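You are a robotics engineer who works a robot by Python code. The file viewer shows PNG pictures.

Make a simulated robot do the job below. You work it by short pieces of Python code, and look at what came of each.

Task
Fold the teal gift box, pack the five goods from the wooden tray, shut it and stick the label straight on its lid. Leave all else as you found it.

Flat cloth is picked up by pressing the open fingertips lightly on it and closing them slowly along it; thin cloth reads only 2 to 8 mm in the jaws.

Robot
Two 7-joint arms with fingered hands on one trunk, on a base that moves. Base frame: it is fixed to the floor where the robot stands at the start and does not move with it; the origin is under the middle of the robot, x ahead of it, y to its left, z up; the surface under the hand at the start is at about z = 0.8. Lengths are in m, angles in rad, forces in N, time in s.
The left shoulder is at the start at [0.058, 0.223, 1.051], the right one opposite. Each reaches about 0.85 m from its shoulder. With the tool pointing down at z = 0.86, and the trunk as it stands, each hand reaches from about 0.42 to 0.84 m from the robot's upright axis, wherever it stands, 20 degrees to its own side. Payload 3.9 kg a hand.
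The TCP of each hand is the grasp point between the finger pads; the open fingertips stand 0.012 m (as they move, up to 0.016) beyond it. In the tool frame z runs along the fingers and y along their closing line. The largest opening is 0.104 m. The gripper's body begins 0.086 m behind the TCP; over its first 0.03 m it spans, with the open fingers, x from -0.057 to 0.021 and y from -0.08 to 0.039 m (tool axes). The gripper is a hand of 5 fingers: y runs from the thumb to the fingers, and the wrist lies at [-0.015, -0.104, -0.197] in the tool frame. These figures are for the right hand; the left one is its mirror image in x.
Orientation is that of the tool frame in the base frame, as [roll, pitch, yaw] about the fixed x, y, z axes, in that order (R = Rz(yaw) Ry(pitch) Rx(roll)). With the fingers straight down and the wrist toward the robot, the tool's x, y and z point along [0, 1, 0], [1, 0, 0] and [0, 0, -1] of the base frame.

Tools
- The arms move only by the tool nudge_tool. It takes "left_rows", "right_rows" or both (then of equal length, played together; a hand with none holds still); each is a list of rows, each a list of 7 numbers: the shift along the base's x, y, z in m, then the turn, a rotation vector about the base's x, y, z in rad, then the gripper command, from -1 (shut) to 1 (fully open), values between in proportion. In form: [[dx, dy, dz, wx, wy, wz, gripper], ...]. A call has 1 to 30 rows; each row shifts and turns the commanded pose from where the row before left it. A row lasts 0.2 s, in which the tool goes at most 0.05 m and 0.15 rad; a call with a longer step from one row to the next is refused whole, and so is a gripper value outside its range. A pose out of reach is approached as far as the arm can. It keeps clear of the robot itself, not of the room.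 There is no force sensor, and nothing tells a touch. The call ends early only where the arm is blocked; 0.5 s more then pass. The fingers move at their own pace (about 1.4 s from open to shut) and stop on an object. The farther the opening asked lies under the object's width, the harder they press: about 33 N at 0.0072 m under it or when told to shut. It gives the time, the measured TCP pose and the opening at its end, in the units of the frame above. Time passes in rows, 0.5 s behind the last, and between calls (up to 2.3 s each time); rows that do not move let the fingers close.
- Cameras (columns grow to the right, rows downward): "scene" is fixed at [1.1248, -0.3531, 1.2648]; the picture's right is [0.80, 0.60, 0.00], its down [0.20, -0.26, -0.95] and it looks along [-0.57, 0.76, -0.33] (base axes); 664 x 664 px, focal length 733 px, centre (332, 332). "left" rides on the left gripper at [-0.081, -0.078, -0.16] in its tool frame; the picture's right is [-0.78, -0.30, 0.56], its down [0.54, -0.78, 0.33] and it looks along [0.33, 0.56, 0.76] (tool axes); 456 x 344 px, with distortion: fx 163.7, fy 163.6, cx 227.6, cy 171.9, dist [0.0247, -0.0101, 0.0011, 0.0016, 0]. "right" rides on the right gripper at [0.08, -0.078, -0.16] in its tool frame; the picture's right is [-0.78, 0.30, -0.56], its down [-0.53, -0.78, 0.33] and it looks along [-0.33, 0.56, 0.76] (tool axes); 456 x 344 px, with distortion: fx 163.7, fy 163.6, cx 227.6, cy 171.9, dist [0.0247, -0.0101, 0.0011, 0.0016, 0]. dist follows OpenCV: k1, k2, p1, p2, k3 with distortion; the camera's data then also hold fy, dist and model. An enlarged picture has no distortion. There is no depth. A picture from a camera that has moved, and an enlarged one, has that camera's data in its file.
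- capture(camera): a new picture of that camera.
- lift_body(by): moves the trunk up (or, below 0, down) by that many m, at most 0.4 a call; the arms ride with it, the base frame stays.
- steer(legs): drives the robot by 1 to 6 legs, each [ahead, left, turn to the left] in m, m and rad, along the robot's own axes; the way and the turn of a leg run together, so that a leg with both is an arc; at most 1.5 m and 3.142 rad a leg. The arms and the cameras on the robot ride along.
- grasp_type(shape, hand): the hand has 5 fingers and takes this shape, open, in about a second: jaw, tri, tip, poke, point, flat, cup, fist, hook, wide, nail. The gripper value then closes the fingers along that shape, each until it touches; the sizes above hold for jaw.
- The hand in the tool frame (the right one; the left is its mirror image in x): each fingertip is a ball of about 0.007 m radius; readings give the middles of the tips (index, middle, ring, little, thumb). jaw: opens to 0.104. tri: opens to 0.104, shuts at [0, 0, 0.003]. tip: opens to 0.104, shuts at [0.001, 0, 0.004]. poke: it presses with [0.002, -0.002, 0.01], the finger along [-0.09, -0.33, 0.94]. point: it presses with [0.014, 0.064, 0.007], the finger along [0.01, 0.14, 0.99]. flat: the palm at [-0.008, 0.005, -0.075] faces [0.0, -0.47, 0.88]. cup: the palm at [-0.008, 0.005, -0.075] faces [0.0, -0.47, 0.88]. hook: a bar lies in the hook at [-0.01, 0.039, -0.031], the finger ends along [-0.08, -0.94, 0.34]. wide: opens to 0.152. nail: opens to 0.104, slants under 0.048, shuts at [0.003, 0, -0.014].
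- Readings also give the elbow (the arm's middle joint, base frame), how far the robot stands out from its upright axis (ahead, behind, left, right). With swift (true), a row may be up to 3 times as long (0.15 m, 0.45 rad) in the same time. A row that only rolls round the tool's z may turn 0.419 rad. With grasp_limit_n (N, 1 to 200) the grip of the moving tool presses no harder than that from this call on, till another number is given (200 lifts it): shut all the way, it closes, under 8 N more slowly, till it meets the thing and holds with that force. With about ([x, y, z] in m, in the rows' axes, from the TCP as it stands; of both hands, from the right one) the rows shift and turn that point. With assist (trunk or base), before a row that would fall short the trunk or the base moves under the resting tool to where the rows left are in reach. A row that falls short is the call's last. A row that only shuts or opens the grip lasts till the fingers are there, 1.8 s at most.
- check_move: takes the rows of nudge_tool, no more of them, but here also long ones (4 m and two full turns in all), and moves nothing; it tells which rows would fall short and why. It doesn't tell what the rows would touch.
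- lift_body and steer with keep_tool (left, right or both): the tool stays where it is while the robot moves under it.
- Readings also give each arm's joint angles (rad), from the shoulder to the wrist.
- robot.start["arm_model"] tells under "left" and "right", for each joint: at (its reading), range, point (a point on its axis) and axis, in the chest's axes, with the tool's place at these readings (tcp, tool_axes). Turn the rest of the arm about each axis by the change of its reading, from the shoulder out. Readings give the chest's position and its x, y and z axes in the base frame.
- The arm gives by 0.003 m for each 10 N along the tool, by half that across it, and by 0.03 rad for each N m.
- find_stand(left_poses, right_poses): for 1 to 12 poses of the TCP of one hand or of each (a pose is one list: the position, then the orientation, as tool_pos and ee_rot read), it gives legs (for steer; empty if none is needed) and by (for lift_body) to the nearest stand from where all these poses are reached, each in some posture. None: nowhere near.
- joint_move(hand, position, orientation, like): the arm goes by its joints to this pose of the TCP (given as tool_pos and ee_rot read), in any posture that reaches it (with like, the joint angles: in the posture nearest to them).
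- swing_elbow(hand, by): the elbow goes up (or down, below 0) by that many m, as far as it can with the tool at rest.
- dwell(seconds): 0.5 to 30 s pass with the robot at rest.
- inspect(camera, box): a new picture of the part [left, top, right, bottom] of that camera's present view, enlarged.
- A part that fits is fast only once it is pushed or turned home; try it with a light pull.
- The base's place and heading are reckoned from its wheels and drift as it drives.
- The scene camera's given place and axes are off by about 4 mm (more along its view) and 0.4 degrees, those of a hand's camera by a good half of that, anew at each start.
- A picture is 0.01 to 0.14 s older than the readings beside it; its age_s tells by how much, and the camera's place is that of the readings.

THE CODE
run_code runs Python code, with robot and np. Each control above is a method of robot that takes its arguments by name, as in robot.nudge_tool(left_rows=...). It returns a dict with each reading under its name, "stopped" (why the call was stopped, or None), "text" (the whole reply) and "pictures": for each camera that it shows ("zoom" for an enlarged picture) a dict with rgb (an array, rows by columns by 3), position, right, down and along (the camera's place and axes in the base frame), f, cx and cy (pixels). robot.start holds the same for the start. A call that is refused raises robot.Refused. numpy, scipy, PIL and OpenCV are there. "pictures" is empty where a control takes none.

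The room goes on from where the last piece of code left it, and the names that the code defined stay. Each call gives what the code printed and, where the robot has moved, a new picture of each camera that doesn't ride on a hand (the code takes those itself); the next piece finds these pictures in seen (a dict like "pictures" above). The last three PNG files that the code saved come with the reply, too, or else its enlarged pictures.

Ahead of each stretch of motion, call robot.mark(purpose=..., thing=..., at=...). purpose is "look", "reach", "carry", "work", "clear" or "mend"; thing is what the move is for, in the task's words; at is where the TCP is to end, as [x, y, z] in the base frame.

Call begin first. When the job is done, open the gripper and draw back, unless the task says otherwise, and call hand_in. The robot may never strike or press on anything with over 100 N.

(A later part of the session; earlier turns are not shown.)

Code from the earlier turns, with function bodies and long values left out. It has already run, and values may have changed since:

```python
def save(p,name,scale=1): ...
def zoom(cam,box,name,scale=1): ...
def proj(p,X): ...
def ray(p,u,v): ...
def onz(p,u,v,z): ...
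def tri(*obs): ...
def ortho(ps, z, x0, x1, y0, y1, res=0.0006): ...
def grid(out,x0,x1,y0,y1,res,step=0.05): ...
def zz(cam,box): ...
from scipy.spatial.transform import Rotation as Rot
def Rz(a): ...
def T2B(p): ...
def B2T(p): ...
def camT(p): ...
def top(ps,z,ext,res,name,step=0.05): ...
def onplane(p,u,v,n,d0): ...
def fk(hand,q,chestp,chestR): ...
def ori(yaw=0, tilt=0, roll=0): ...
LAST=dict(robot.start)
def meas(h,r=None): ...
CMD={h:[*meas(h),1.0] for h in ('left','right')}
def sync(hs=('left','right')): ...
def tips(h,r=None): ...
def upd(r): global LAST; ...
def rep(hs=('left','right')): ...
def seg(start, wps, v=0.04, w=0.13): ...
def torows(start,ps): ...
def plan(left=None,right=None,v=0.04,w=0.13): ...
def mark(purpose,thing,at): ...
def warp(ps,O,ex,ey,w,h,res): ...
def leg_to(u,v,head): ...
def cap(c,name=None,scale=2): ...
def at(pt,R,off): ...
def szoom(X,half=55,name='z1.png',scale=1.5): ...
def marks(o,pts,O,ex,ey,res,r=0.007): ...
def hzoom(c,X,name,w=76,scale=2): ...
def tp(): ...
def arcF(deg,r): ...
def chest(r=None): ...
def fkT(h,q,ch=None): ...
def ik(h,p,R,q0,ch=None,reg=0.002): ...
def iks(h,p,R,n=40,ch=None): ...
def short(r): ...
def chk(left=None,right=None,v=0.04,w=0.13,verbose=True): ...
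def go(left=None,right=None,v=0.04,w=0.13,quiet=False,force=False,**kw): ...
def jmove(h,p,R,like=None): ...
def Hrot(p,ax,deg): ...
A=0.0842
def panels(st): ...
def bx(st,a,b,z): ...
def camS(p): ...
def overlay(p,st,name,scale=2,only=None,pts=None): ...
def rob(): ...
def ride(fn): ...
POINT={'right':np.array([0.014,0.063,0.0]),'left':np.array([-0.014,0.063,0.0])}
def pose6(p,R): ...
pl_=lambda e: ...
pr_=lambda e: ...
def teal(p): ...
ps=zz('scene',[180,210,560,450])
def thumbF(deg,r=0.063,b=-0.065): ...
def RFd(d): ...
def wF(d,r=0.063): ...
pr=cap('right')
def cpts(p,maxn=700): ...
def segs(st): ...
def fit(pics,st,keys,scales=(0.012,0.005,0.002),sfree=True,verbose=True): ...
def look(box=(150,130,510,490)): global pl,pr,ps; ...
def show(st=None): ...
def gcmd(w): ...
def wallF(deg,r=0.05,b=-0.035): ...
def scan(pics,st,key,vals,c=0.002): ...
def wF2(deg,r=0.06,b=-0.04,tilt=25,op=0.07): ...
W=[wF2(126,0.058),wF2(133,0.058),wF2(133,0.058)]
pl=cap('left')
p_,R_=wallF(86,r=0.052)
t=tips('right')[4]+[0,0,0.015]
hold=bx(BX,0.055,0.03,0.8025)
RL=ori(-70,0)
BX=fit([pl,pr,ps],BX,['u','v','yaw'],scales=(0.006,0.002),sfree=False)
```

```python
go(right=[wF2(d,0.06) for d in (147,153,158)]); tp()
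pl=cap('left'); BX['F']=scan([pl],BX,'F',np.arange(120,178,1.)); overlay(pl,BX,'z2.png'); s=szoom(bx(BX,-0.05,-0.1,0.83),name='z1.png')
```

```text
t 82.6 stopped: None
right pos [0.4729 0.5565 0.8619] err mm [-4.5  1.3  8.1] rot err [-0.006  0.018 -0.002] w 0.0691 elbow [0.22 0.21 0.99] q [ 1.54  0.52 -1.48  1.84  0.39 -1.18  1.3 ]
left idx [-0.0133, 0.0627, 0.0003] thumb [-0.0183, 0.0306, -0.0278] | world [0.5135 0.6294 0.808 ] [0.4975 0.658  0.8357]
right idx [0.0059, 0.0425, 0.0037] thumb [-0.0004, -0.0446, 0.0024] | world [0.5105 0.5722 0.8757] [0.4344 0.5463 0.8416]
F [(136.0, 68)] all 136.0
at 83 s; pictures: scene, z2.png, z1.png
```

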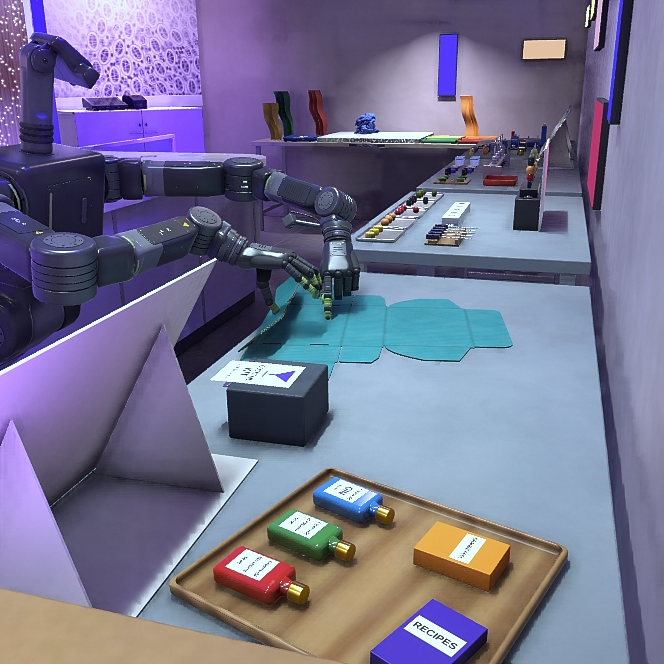

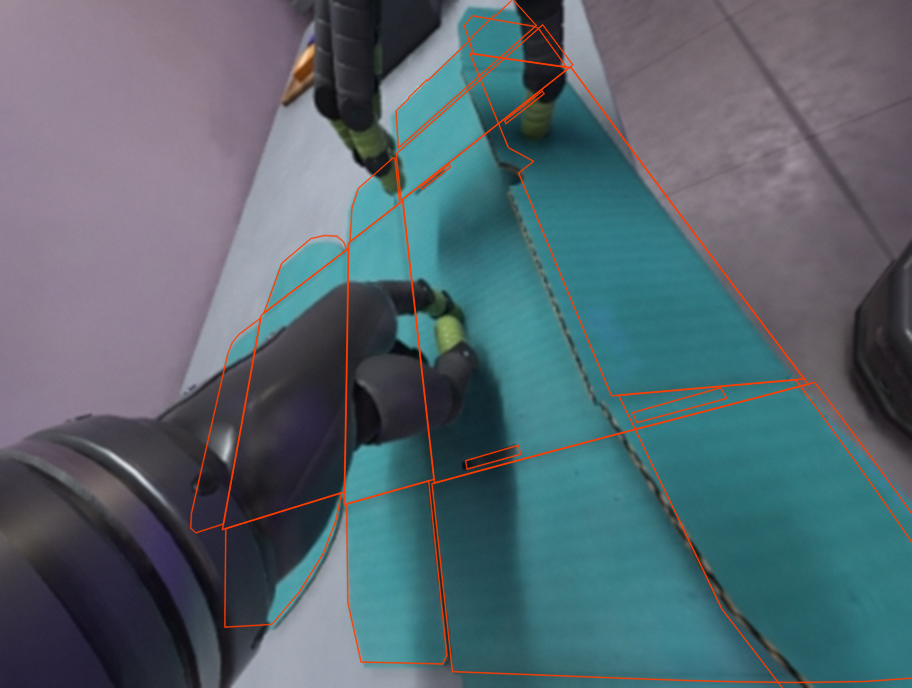

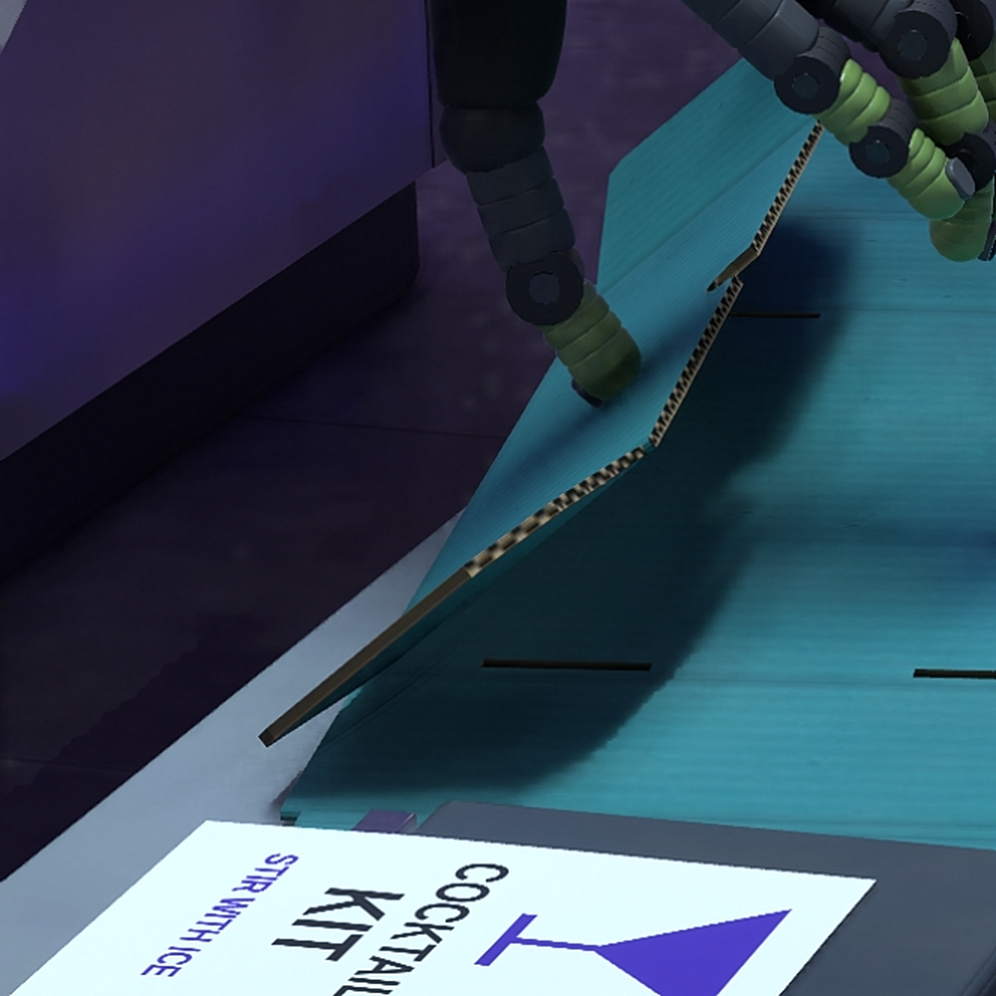

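```python
BX.update(u=0.471,yaw=11.5)
p_,R_=wallF(88,r=0.052)
go(right=[wF2(140,0.06),wF2(122,0.06),wF2(100,0.06,tilt=18),(p_+[0,0,0.004],R_,gcmd(0.065),3)]); tp()
BX['F']=78; look(); BX=fit([pl,pr,ps],BX,['u','v','yaw'],scales=(0.005,0.002),sfree=False); BX['F']=scan([pl,pr,ps],BX,'F',np.arange(50,120,1.)); BX=fit([pl,pr,ps],BX,['u','v','yaw','F','eFL','eFR'],scales=(0.003,0.002),sfree=False); show()
```

```text
t 84.5 stopped: None
right pos [0.3913 0.5389 0.8573] err mm [-2.4 -1.4 -0.7] rot err [-0.004  0.003  0.003] w 0.0667 elbow [0.22 0.21 1.02] q [ 1.62  0.52 -1.42  1.93  0.86 -1.46  1.23]
left idx [-0.0133, 0.0627, 0.0003] thumb [-0.0183, 0.0306, -0.0278] | world [0.514  0.6292 0.8086] [0.4981 0.658  0.8362]
right idx [0.0063, 0.0395, 0.0041] thumb [0.0004, -0.0401, 0.0026] | world [0.4288 0.5531 0.8544] [0.3521 0.5311 0.8534]
{'u': 0.4724, 'v': 0.5932, 'yaw': 12.3} inliers [0.49, 0.48, 0.62] scene off [-0.  -0.  -0.1]
F [(79.0, 65), (77.0, 185), (77.0, 31)] all 77.0
{'u': 0.4754, 'v': 0.5938, 'yaw': 12.3, 'F': 75.2, 'eFL': -0.4, 'eFR': -2.1} inliers [0.46, 0.56, 0.65] scene off [ 0.1 -0.  -0.1]
at 84 s; pictures: scene, z1.png, z2.png, z3.png
```

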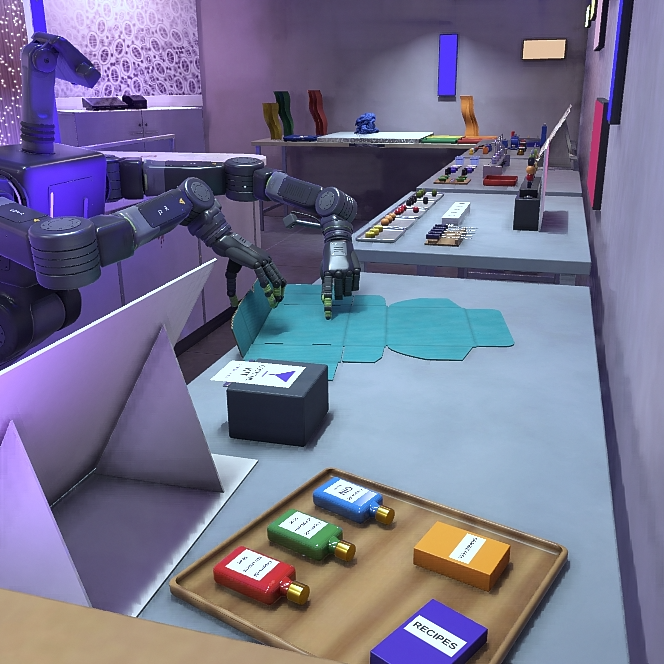

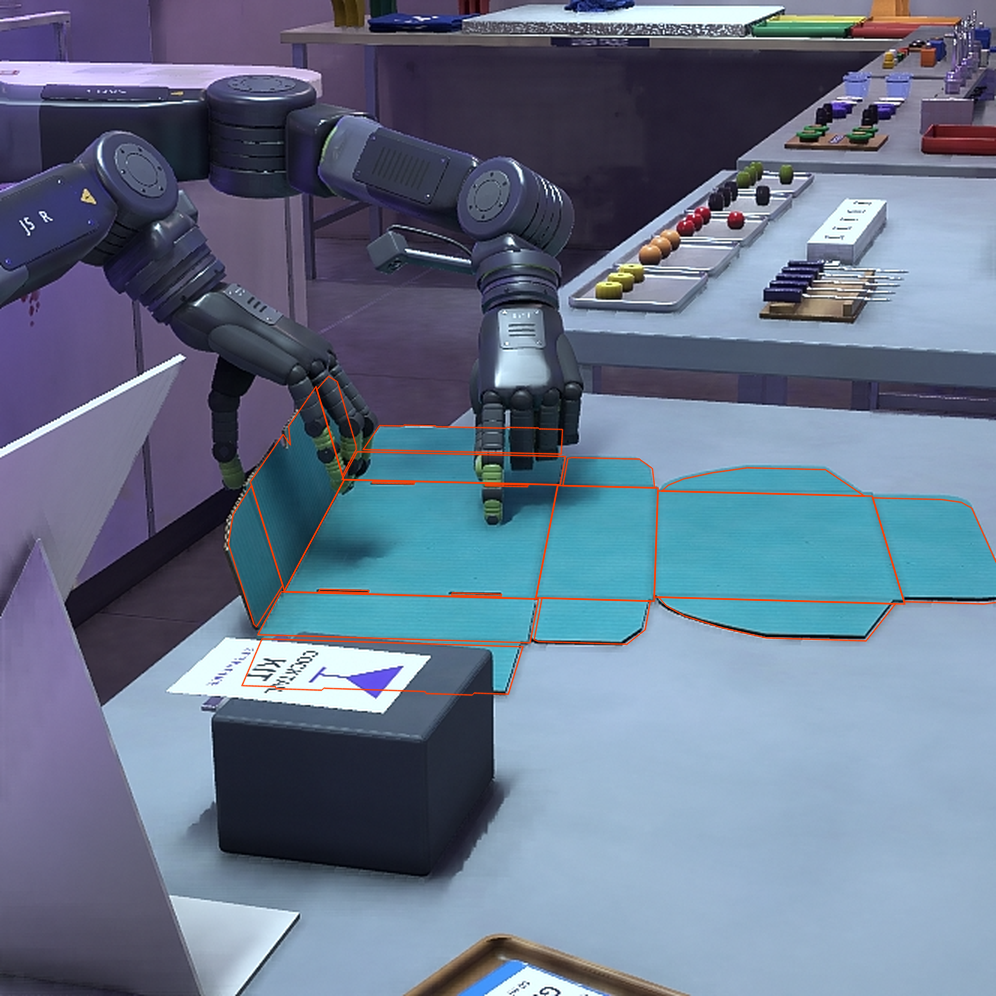

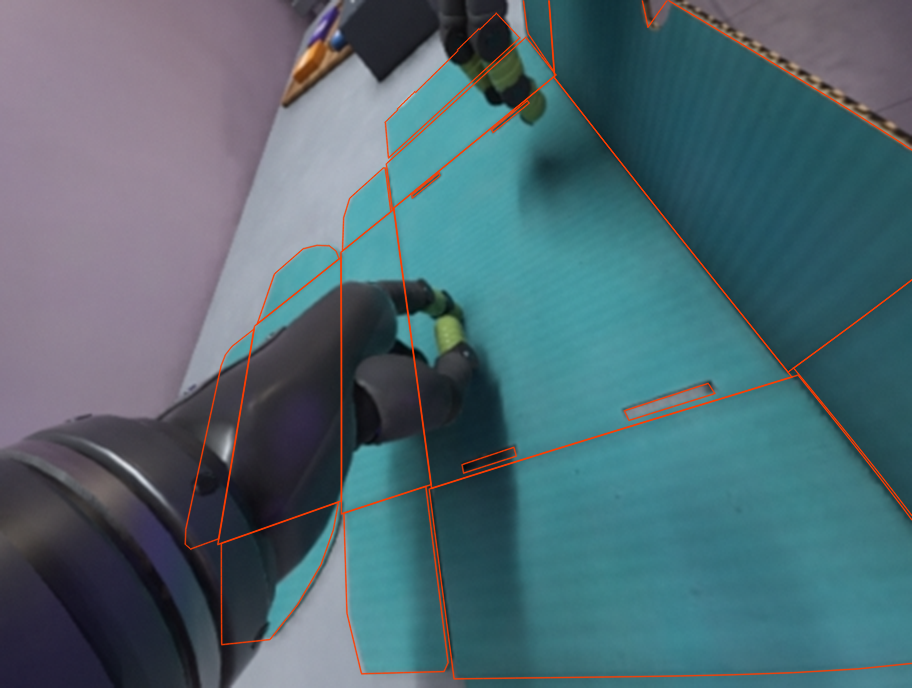

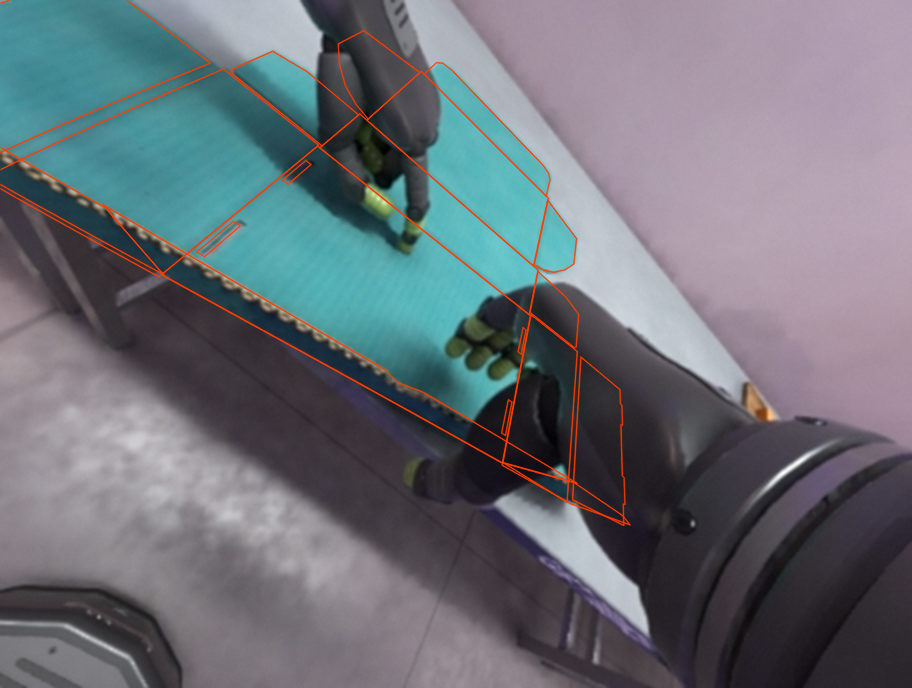

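```python
BX.update(eFL=0,eFR=0)
p_,R_=wallF(77,r=0.05,b=0.05)
RL=ori(-85,18)
mark('reach','front wall of the gift box',p_)
go(left=[(CMD['left'][0]+[0,0.005,0.03],None,None,1),([0.49,0.93,0.89],RL,None,6)],right=[(None,None,None,2),(p_,R_,gcmd(0.04),4),(p_,R_,gcmd(0.012),2),(p_,R_,-1,3)]); tp()
r=upd(robot.grasp_type(shape='flat',hand='left')); r=upd(robot.dwell(seconds=0.5)); print(LAST['left_fingertips'],tips('left').round(3)); print(LAST['right_fingertips'])
look(); BX=fit([pl,pr,ps],BX,['u','v','yaw','F'],scales=(0.004,0.002),sfree=False); show()
```

```text
11 rows; left hand would fall short: row 7 (row 7: joint 4 at its end (1 is at the shoulder); short by 0.032 m and 0.052 rad; the last pose is in reach with the trunk moved by -0.05 m; with assist the robot looks for a place from which the rows are in reach)
left fingertips at the last pose, as now bent (base frame): [[0.156, 0.98, 0.909], [0.143, 1.066, 0.942], [0.155, 1.076, 0.947], [0.165, 1.082, 0.95], [0.137, 1.013, 0.925]]
right fingertips at the last pose, as now bent (base frame): [[0.166, 0.738, 0.855], [0.176, 0.723, 0.855], [0.184, 0.71, 0.859], [0.191, 0.695, 0.871], [0.104, 0.691, 0.838]]
Traceback (most recent call last):
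  File "code47", line 6, in <module>
    go(left=[(CMD['left'][0]+[0,0.005,0.03],None,None,1),([0.49,0.93,0.89],RL,None,6)],right=[(None,None,None,2),(p_,R_,gcmd(0.04),4),(p_,R_,gcmd(0.012),2),(p_,R_,-1,3)]); tp()
    ~~^^^^^^^^^^^^^^^^^^^^^^^^^^^^^^^^^^^^^^^^^^^^^^^^^^^^^^^^^^^^^^^^^^^^^^^^^^^^^^^^^^^^^^^^^^^^^^^^^^^^^^^^^^^^^^^^^^^^^^^^^^^^^^^^^^^^^^^^^^^^^^^^^^^^^^^^^^^^^^^^^^^^
  File "code25", line 11, in go
    if not force and not chk(left,right,v,w,False): raise RuntimeError('not in reach; nothing moved')
                                                    ^^^^^^^^^^^^^^^^^^^^^^^^^^^^^^^^^^^^^^^^^^^^^^^^^
RuntimeError: not in reach; nothing moved
at 84 s; pictures: scene
```

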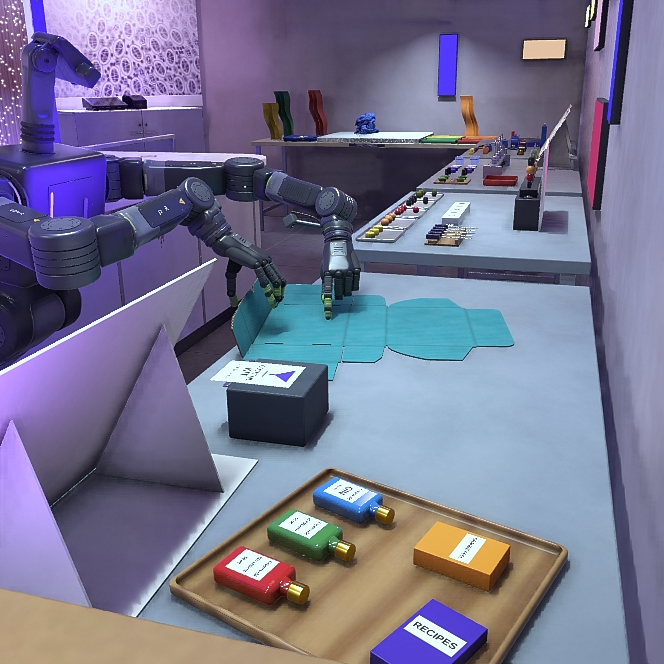

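```python
def chest_at(u,v,head):
    cp,cR=chest(); u0,v0,h0=rob(); Rr_=Rz(np.radians(head-h0)); return Rr_@(cp-[u0,v0,0])+[u,v,0],Rr_@cR
FLAT={'left':np.array([-0.012,0.105,-0.02]),'right':np.array([0.012,0.105,-0.02])}
def lp(a,b,z,yr,tilt=18,roll=0):
    R_=ori(BX['yaw']+yr,tilt,roll); return at(bx(BX,a,b,z),R_,FLAT['left']),R_
keysL=[lp(0.18,0.23,0.815,-80),lp(0.18,0.1,0.815,-80),lp(0.095,0.1,0.88,-100,10),lp(0.035,0.1,0.865,-90,5)]
p_,R_=wallF(77,r=0.05,b=0.05)
keysR=[(p_,R_),(p_+[0.05,0.01,0.19],ori(12,-15)),(bx(BX,-0.06,0.05,0.813),ori(12,0))]
WR={'left':np.array([0.015,-0.104,-0.197]),'right':np.array([-0.015,-0.104,-0.197])}
def standscore(u,v,head,kl,kr):
    cp,cR=chest_at(u,v,head); out=[]
    for h,ks,sy in (('left',kl,0.2208),('right',kr,-0.2253)):
        sh=cp+cR@[0.039,sy,0]
        for p,R in ks:
            w_=p+R@WR[h]; out.append((np.linalg.norm(w_-sh),(cR.T@(w_-cp))[0],(cR.T@(w_-cp))[1]))
    return np.array(out)
res=[]
for u in np.arange(-0.12,0.07,0.02):
  for v in np.arange(0.5,0.8,0.02):
    for hd in range(-30,16,5):
        o=standscore(u,v,hd,keysL,keysR); res.append((min(0.61-o[:,0].max(),o[:,0].min()-0.27,o[:,1].min()-0.21),u,v,hd))
res.sort(reverse=True)
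for hd in range(-30,16,5): print(np.round([r_ for r_ in res if r_[3]==hd][0],3))
```

```text
[  0.074  -0.04    0.72  -30.   ]
[  0.076  -0.06    0.72  -25.   ]
[  0.075  -0.08    0.72  -20.   ]
[  0.058  -0.06    0.66  -15.   ]
[  0.046  -0.04    0.62  -10.   ]
[ 0.029 -0.04   0.62  -5.   ]
[ 0.018 -0.02   0.58   0.   ]
[0.007 0.    0.56  5.   ]
[-5.0e-03  0.0e+00  5.6e-01  1.0e+01]
[-0.016  0.02   0.54  15.   ]
at 84 s; pictures: none, as the robot has not moved
```

```python
lg=leg_to(-0.06,0.675,-17); print(lg)
mark('reach','lid of the gift box',CMD['left'][0])
r=upd(robot.steer(legs=[lg],keep_tool='both')); print(rob(),r['stopped'],short(r)); rep(); tp()
look(); BX=fit([pl,pr],BX,['u','v','yaw','F'],scales=(0.004,0.002),sfree=False); show()
```

```text
[0.06218628938806183, 0.12087421000606186, -0.32464012244017015]
(np.float64(-0.05704334637290021), np.float64(0.6736351435566448), np.float64(-17.02061946531972)) None []
t 88.3 stopped: None
left pos [0.5058 0.6909 0.8057] err mm [ 1.6 -4.7  3.2] rot err [-0.01  -0.    -0.001] w 0.0959 elbow [0.33 1.05 1.07] q [ 1.88  0.93 -1.9   1.77  1.72 -0.69 -0.17]
right pos [0.3944 0.5363 0.8581] err mm [ 0.7 -3.9  0.1] rot err [-0.008  0.005 -0.002] w 0.0667 elbow [0.17 0.22 1.02] q [ 1.62  0.5  -1.43  2.05  0.92 -1.36  1.08]
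left idx [-0.0147, 0.0627, -0.0018] thumb [-0.0183, 0.0306, -0.0278] | world [0.5134 0.6269 0.8081] [0.499  0.6561 0.8338]
right idx [0.0063, 0.0395, 0.0041] thumb [0.0004, -0.0401, 0.0026] | world [0.432  0.5503 0.8551] [0.3551 0.5288 0.8544]
{'u': 0.4743, 'v': 0.5901, 'yaw': 11.8, 'F': 75.7} inliers [0.44, 0.55] scene off [0. 0. 0.]
at 88 s; pictures: scene, z1.png, z2.png, z3.png
```

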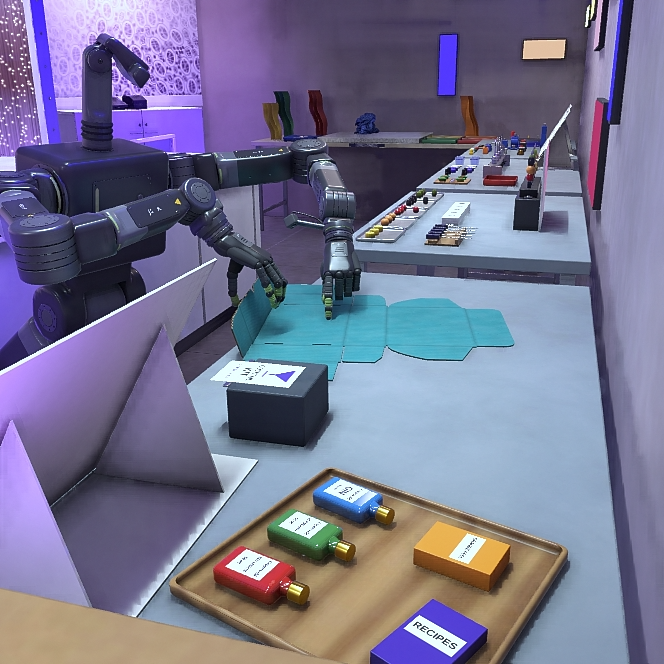

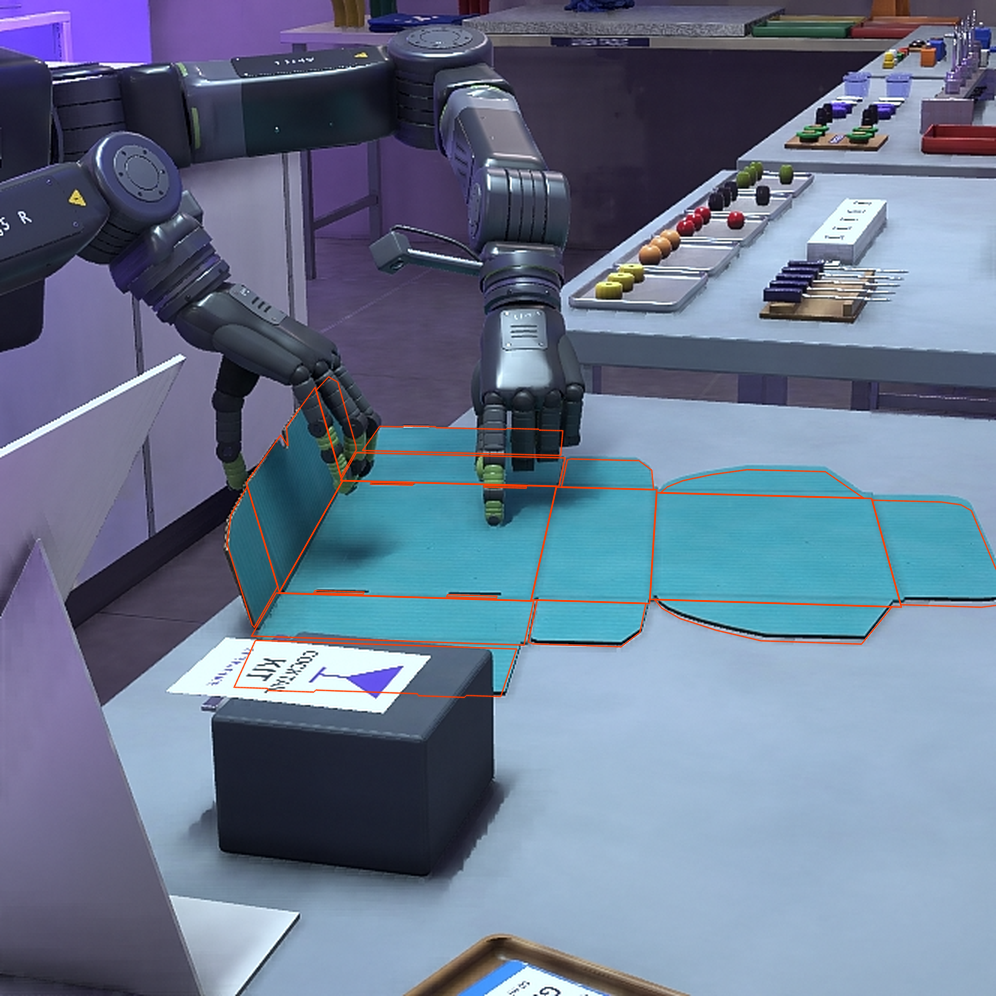

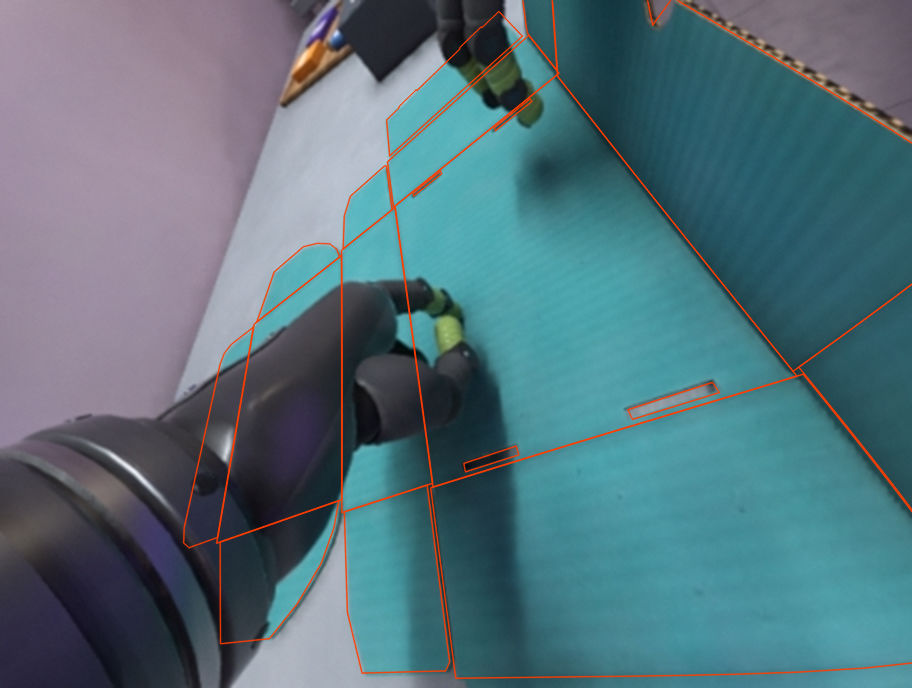

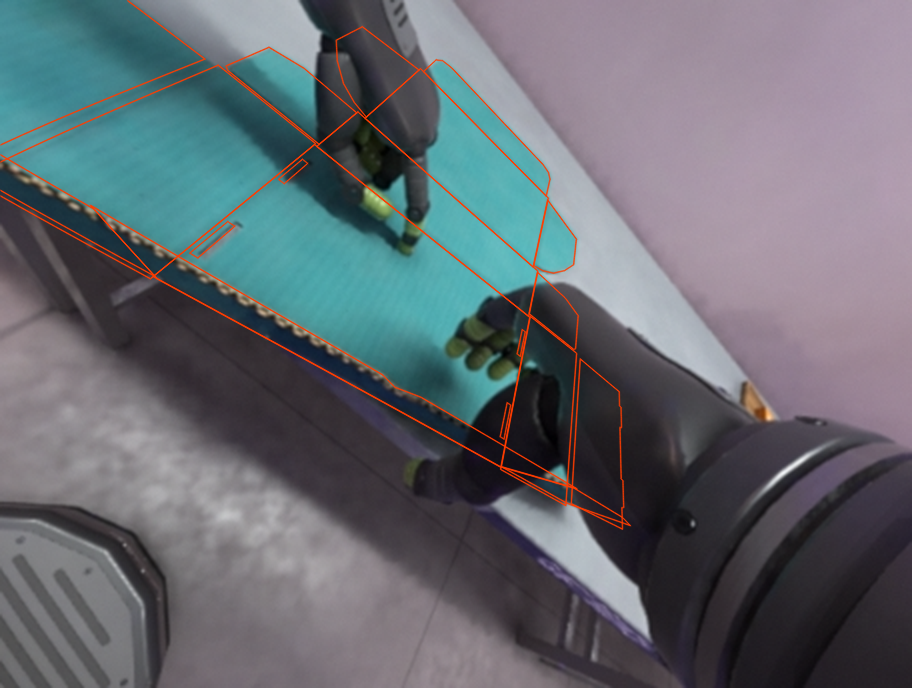

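```python
sync(['right']); CMD['left'][0]=CMD['left'][0]+[0,-0.002,-0.001]
p_,R_=wallF(77,r=0.05,b=0.05)
pp,RL=lp(0.18,0.23,0.885,-80)
mark('reach','front wall of the gift box',p_)
go(left=[(CMD['left'][0]+[0.003,0.008,0.028],None,None,1),(pp,RL,None,8)],right=[(None,None,None,2),(p_,R_,gcmd(0.04),4),(p_,R_,gcmd(0.012),2),(p_,R_,-1,3)]); tp()
r=upd(robot.grasp_type(shape='flat',hand='left')); print(LAST['left_fingertips'],tips('left').round(3)); print(LAST['right_fingertips'])
look(); BX=fit([pl,pr],BX,['u','v','yaw','F'],scales=(0.004,0.002),sfree=False); show(); s=szoom(meas('left')[0]+[0,0,0.06],name='z2.png')
```

```text
t 92.4 stopped: None
left pos [0.5851 0.9362 0.8364] err mm [ 5.6 -7.3  2.9] rot err [-0.01  -0.003  0.001] w 0.0 elbow [0.24 1.14 1.04] q [ 1.61  1.33 -1.61  1.29  2.53 -0.96 -1.33]
right pos [0.369  0.6206 0.8518] err mm [-1.6  1.2  1.1] rot err [ 0.009 -0.002  0.001] w 0.0032 elbow [0.2  0.28 0.99] q [ 1.53  0.32 -1.5   2.19  0.56 -1.47  1.35]
left idx [-0.0136, 0.0629, 0.0002] thumb [-0.0183, 0.0306, -0.0278] | world [0.5947 0.8758 0.8563] [0.5757 0.9108 0.8725]
right idx [0.006, 0.0069, 0.0035] thumb [0.0012, -0.0047, 0.0006] | world [0.3751 0.6281 0.85  ] [0.3644 0.6209 0.8502]
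[[-0.0108, 0.0938, -0.0212], [0.011, 0.1016, -0.0147], [0.0318, 0.0886, -0.0155], [0.0565, 0.0668, -0.0275], [-0.0419, 0.0551, -0.046]] [[0.605 0.856 0.886]
 [0.629 0.855 0.882]
 [0.644 0.875 0.879]
 [0.658 0.906 0.883]
 [0.56  0.886 0.897]]
[[0.006, 0.0069, 0.0035], [-0.0113, 0.0063, 0.0027], [-0.0269, 0.0068, -0.0001], [-0.0429, 0.0051, -0.0119], [0.0012, -0.0047, 0.0006]]
{'u': 0.4724, 'v': 0.5831, 'yaw': 8.5, 'F': 75.4} inliers [0.58, 0.83] scene off [0. 0. 0.]
at 93 s; pictures: scene, z1.png, z3.png, z2.png
```

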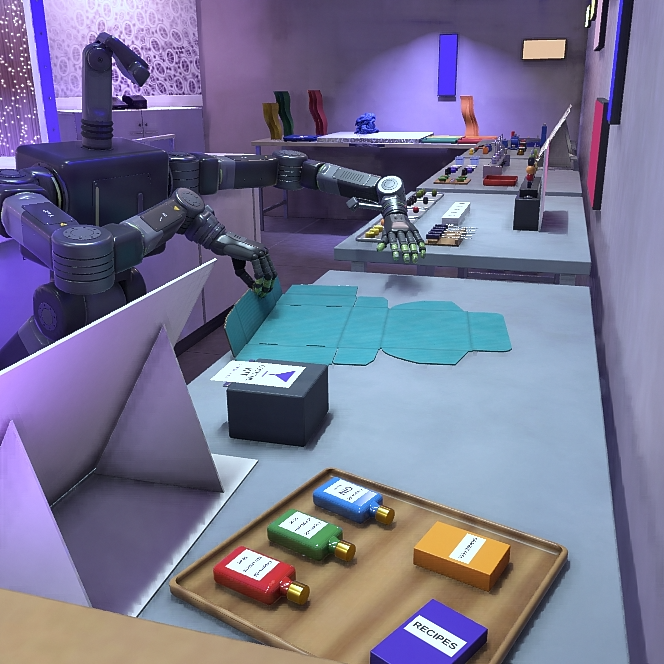

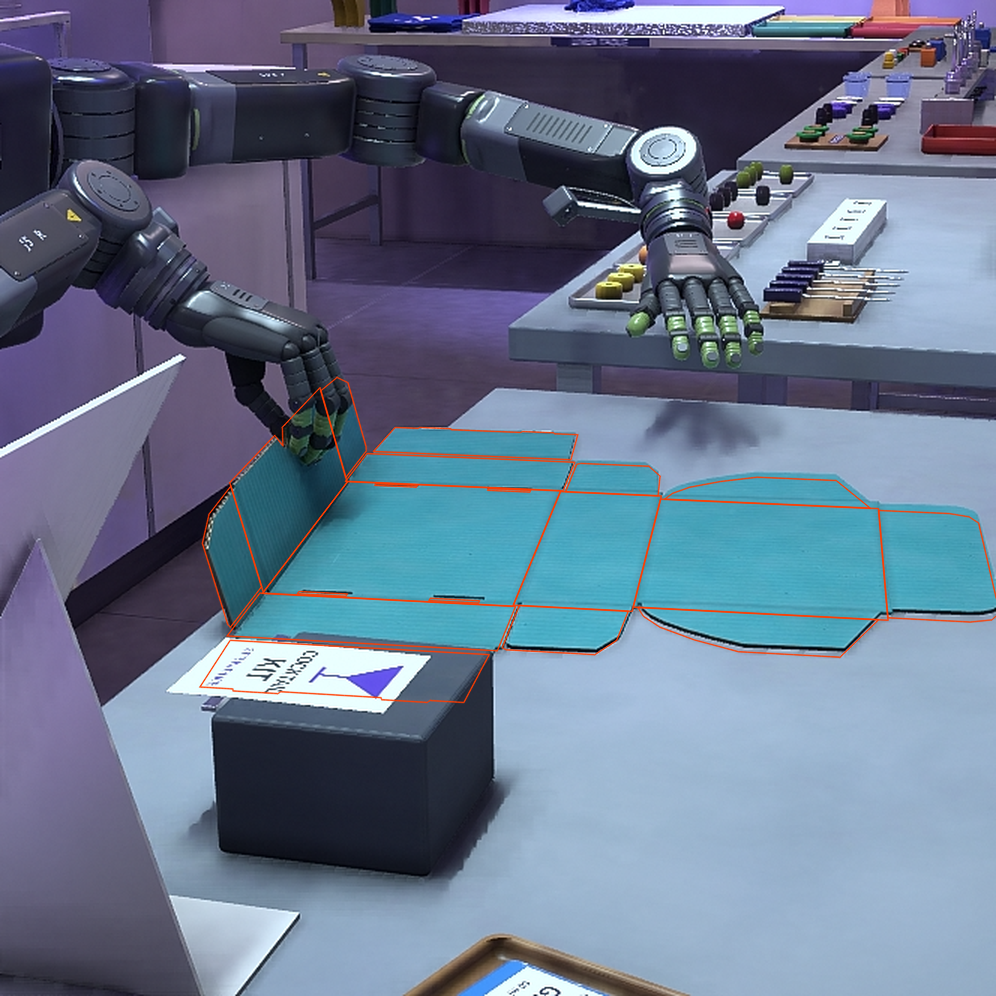

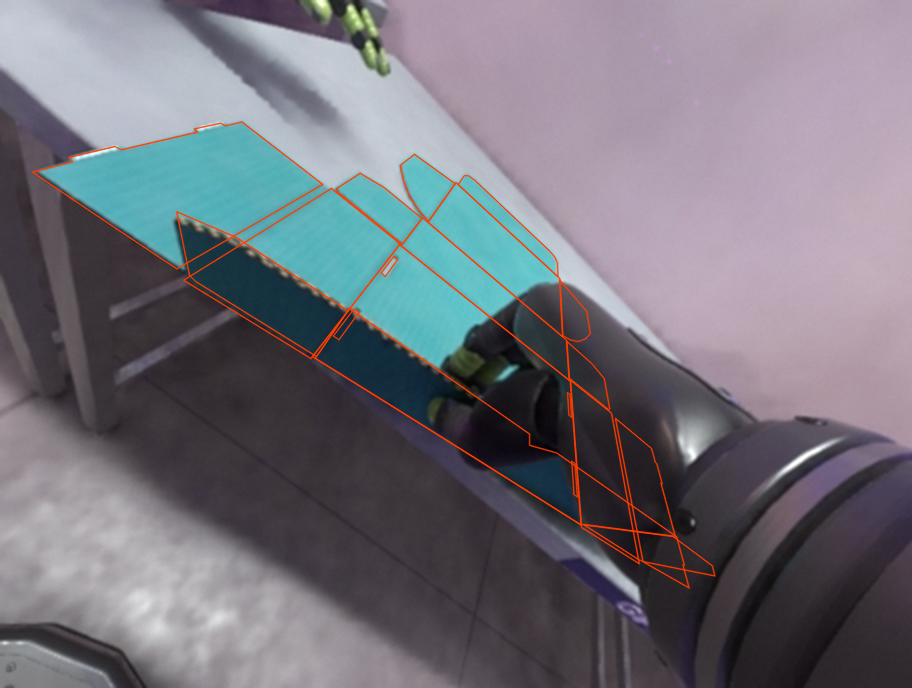

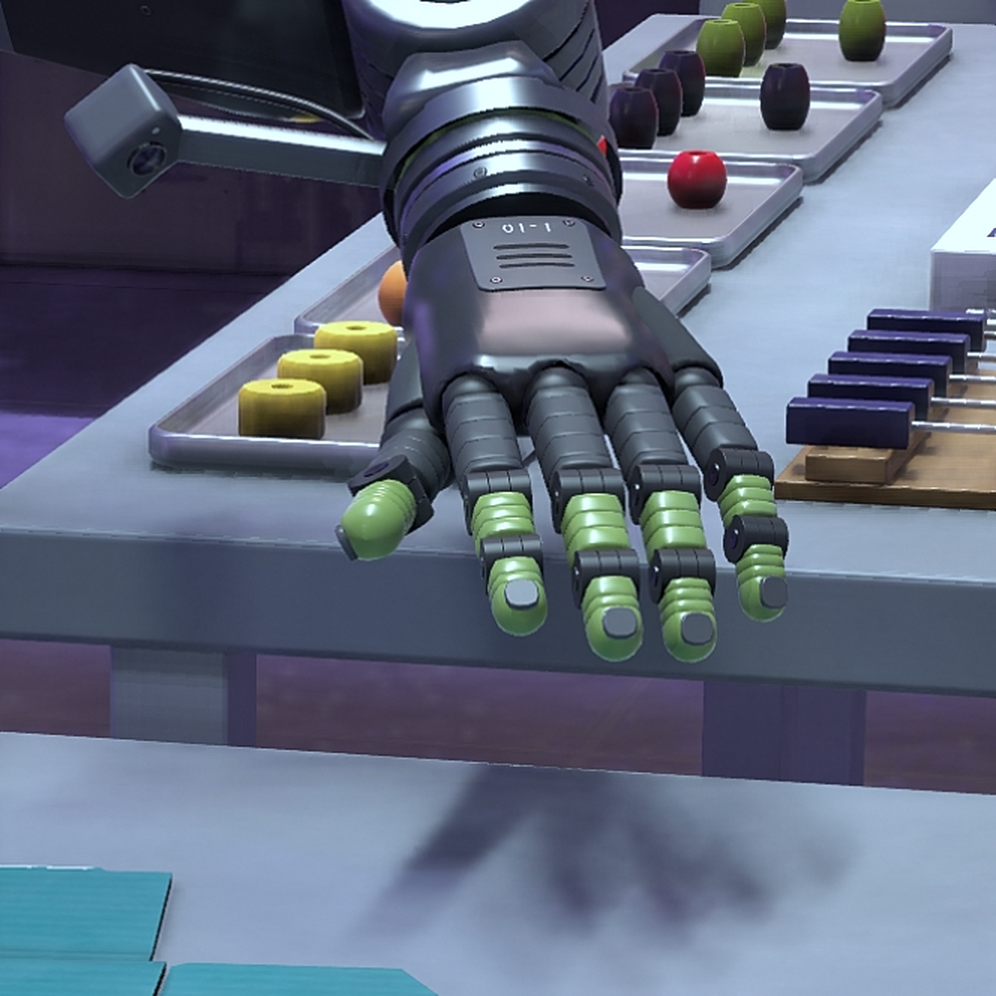

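```python
sync(['left'])
THF={'left':np.array([-0.042,0.055,-0.046]),'right':np.array([0.042,0.055,-0.046])}
def lt(a,b,z,yr,tilt=25,roll=0,n=None):
    R_=ori(BX['yaw']+yr,tilt,roll); w_=(at(bx(BX,a,b,z),R_,THF['left']),R_,None)
    return w_ if n is None else w_+(n,)
PIN0=[CMD['right'][0].copy(),CMD['right'][1].copy()]
def lifted(h):
    s=h/0.22; beta=34*s**0.85; b_=np.radians(beta); ax=Rz(np.radians(BX['yaw']))@np.array([0,1,0.])
    Rr_=Rot.from_rotvec(ax*b_).as_matrix(); c0=bx(BX,-A,0.05,0.802); c1=bx(BX,-A+0.168*(1-np.cos(b_)),0.05,0.802+h)
    return (c1+Rr_@(PIN0[0]-c0),Rr_@PIN0[1],-1,1)
Wr=[lifted(h) for h in np.linspace(0,0.22,10)[1:]]
Wl=[lt(0.162,0.275,0.85,-85,n=5),lt(0.162,0.27,0.8255,-85,n=4)]
ins=[lt(0.162,0.115,0.8255,-85)]
chk(Wl+ins,Wr)
mark('work','lid of the gift box',Wr[-1][0])
go(Wl,Wr); print(tips('left').round(3))
look(); save(ps,'z1.png',1.5); save(pl,'z2.png',2); save(pr,'z3.png',2)
```

```text
13 rows; every row is in reach
t 95.7 stopped: None
left pos [0.6266 0.9152 0.7668] err mm [0.3 1.7 6.2] rot err [-0.002 -0.006  0.001] w 0.0962 elbow [0.3  1.08 0.97] q [ 1.24  1.01 -1.18  0.77  2.54 -1.25 -1.65]
right pos [0.4256 0.63   1.066 ] err mm [-2.2  2.  -2.6] rot err [ 0.002 -0.007  0.002] w 0.0032 elbow [0.23 0.38 1.17] q [ 2.09 -0.02 -1.27  1.16  1.61 -1.73  0.74]
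[[0.633 0.839 0.831]
 [0.657 0.833 0.83 ]
 [0.676 0.848 0.829]
 [0.692 0.877 0.831]
 [0.595 0.876 0.833]]
at 96 s; pictures: scene, z1.png, z2.png, z3.png
```

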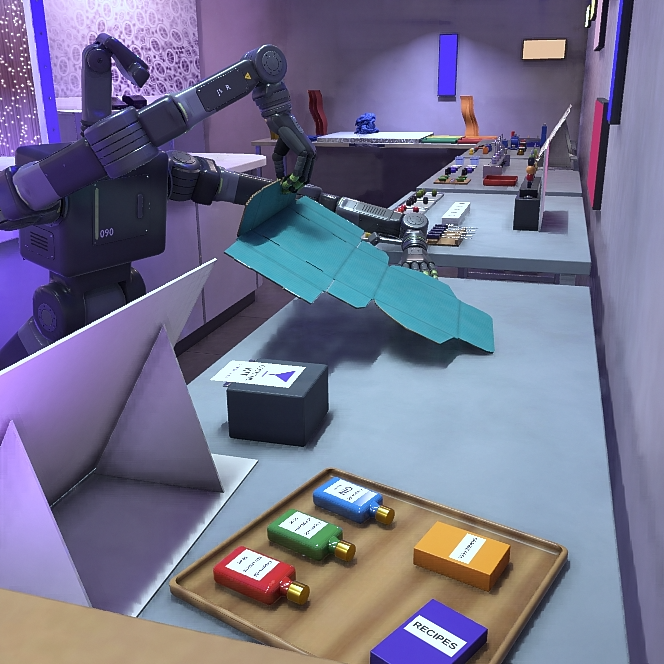

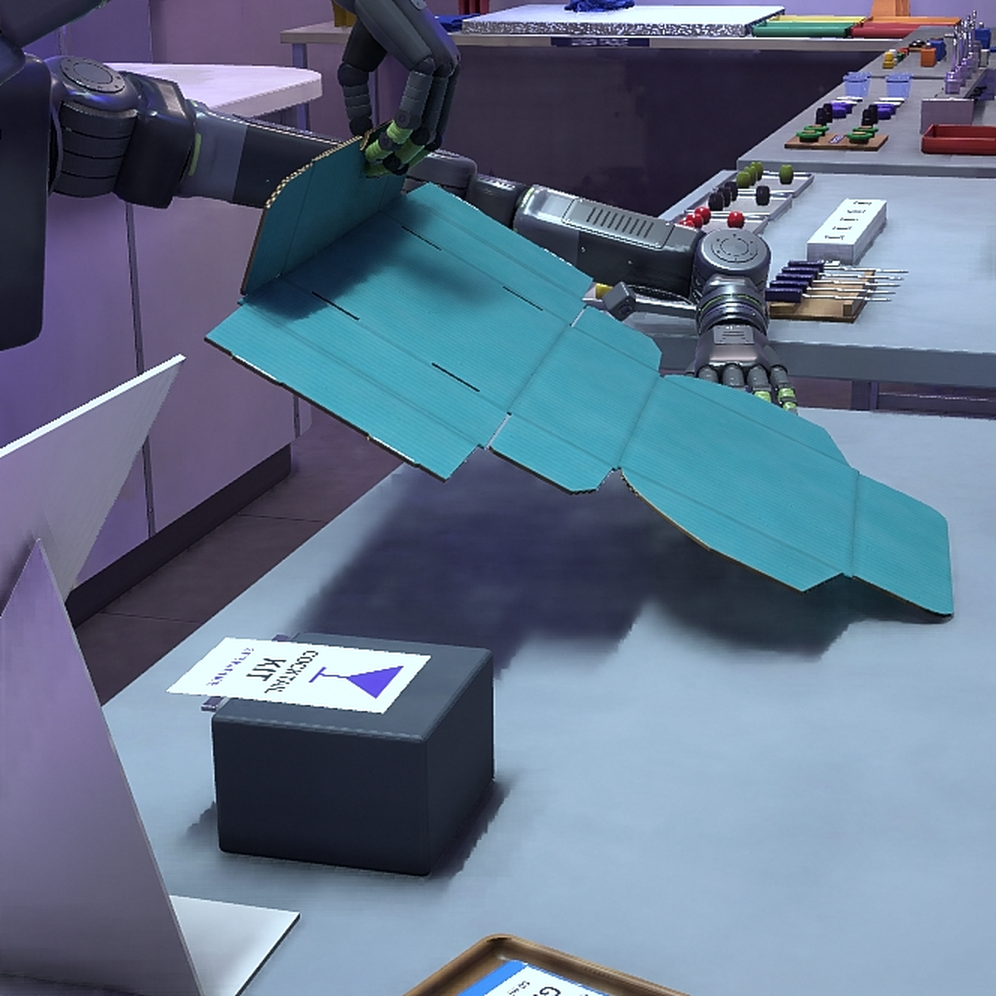

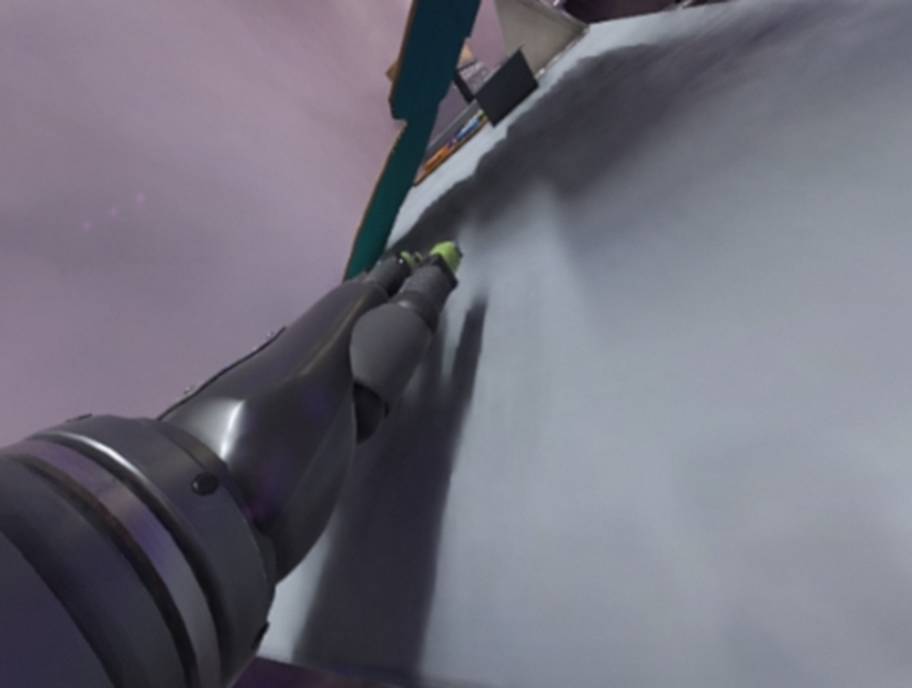

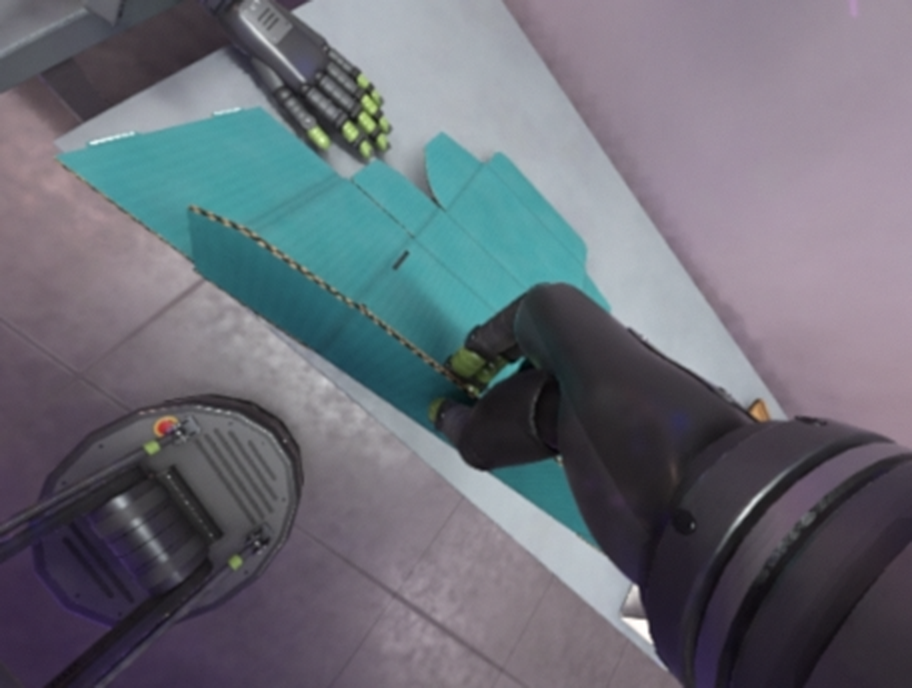

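```python
print(LAST['left_fingertips'], LAST['chest position'],LAST['trunk travel left (down, up)'])
BL=dict(BX); BL.update(pitch=-27,dz=0.18,u=0.485,Bk=2,Lid=2,F=82)
BL=fit([pl,pr,ps],BL,['u','v','yaw','pitch','dz','roll','F','Bk','Lid'],scales=(0.02,0.008,0.003),sfree=False)
overlay(ps,BL,'z1.png',1.5); overlay(pr,BL,'z2.png'); a=hzoom('right',meas('left')[0]+[0,0.1,0.08],'z3.png',120)
for n in ('dustL','earBL','inL'): print(n,((panels(BL)[n]-[BX['u'],BX['v'],0])@Rz(np.radians(BX['yaw']))).round(3).tolist())
```

```text
[[-0.0117, 0.0954, -0.0258], [0.0108, 0.1061, -0.0203], [0.0329, 0.096, -0.0237], [0.0552, 0.0751, -0.0353], [-0.0395, 0.0561, -0.0471]] [-0.2679, 0.6146, 1.0576] [-0.174, 0.217]
{'u': 0.4875, 'v': 0.5809, 'yaw': 6.4, 'pitch': -29.6, 'dz': 0.1728, 'roll': -0.0, 'F': 78.8, 'Bk': 3.5, 'Lid': 1.9} inliers [0.34, 0.81, 0.68] scene off [-0.  -0.1 -0.2]
dustL [[0.165, 0.11, 0.897], [0.17, 0.126, 0.895], [0.182, 0.143, 0.89], [0.203, 0.161, 0.881], [0.229, 0.176, 0.87], [0.286, 0.174, 0.844], [0.306, 0.105, 0.834]]
earBL [[0.096, 0.12, 0.931], [0.099, 0.196, 0.931], [0.102, 0.199, 0.93], [0.151, 0.197, 0.906], [0.16, 0.171, 0.901], [0.16, 0.118, 0.9]]
inL [[-0.049, 0.214, 1.015], [0.094, 0.209, 0.934], [0.094, 0.285, 0.936], [0.077, 0.286, 0.945], [0.076, 0.289, 0.946], [0.052, 0.289, 0.959], [0.051, 0.286, 0.96], [-0.001, 0.288, 0.989], [-0.001, 0.291, 0.99], [-0.025, 0.292, 1.003], [-0.026, 0.289, 1.004], [-0.043, 0.29, 1.014]]
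at 96 s; pictures: z1.png, z2.png, z3.png
```

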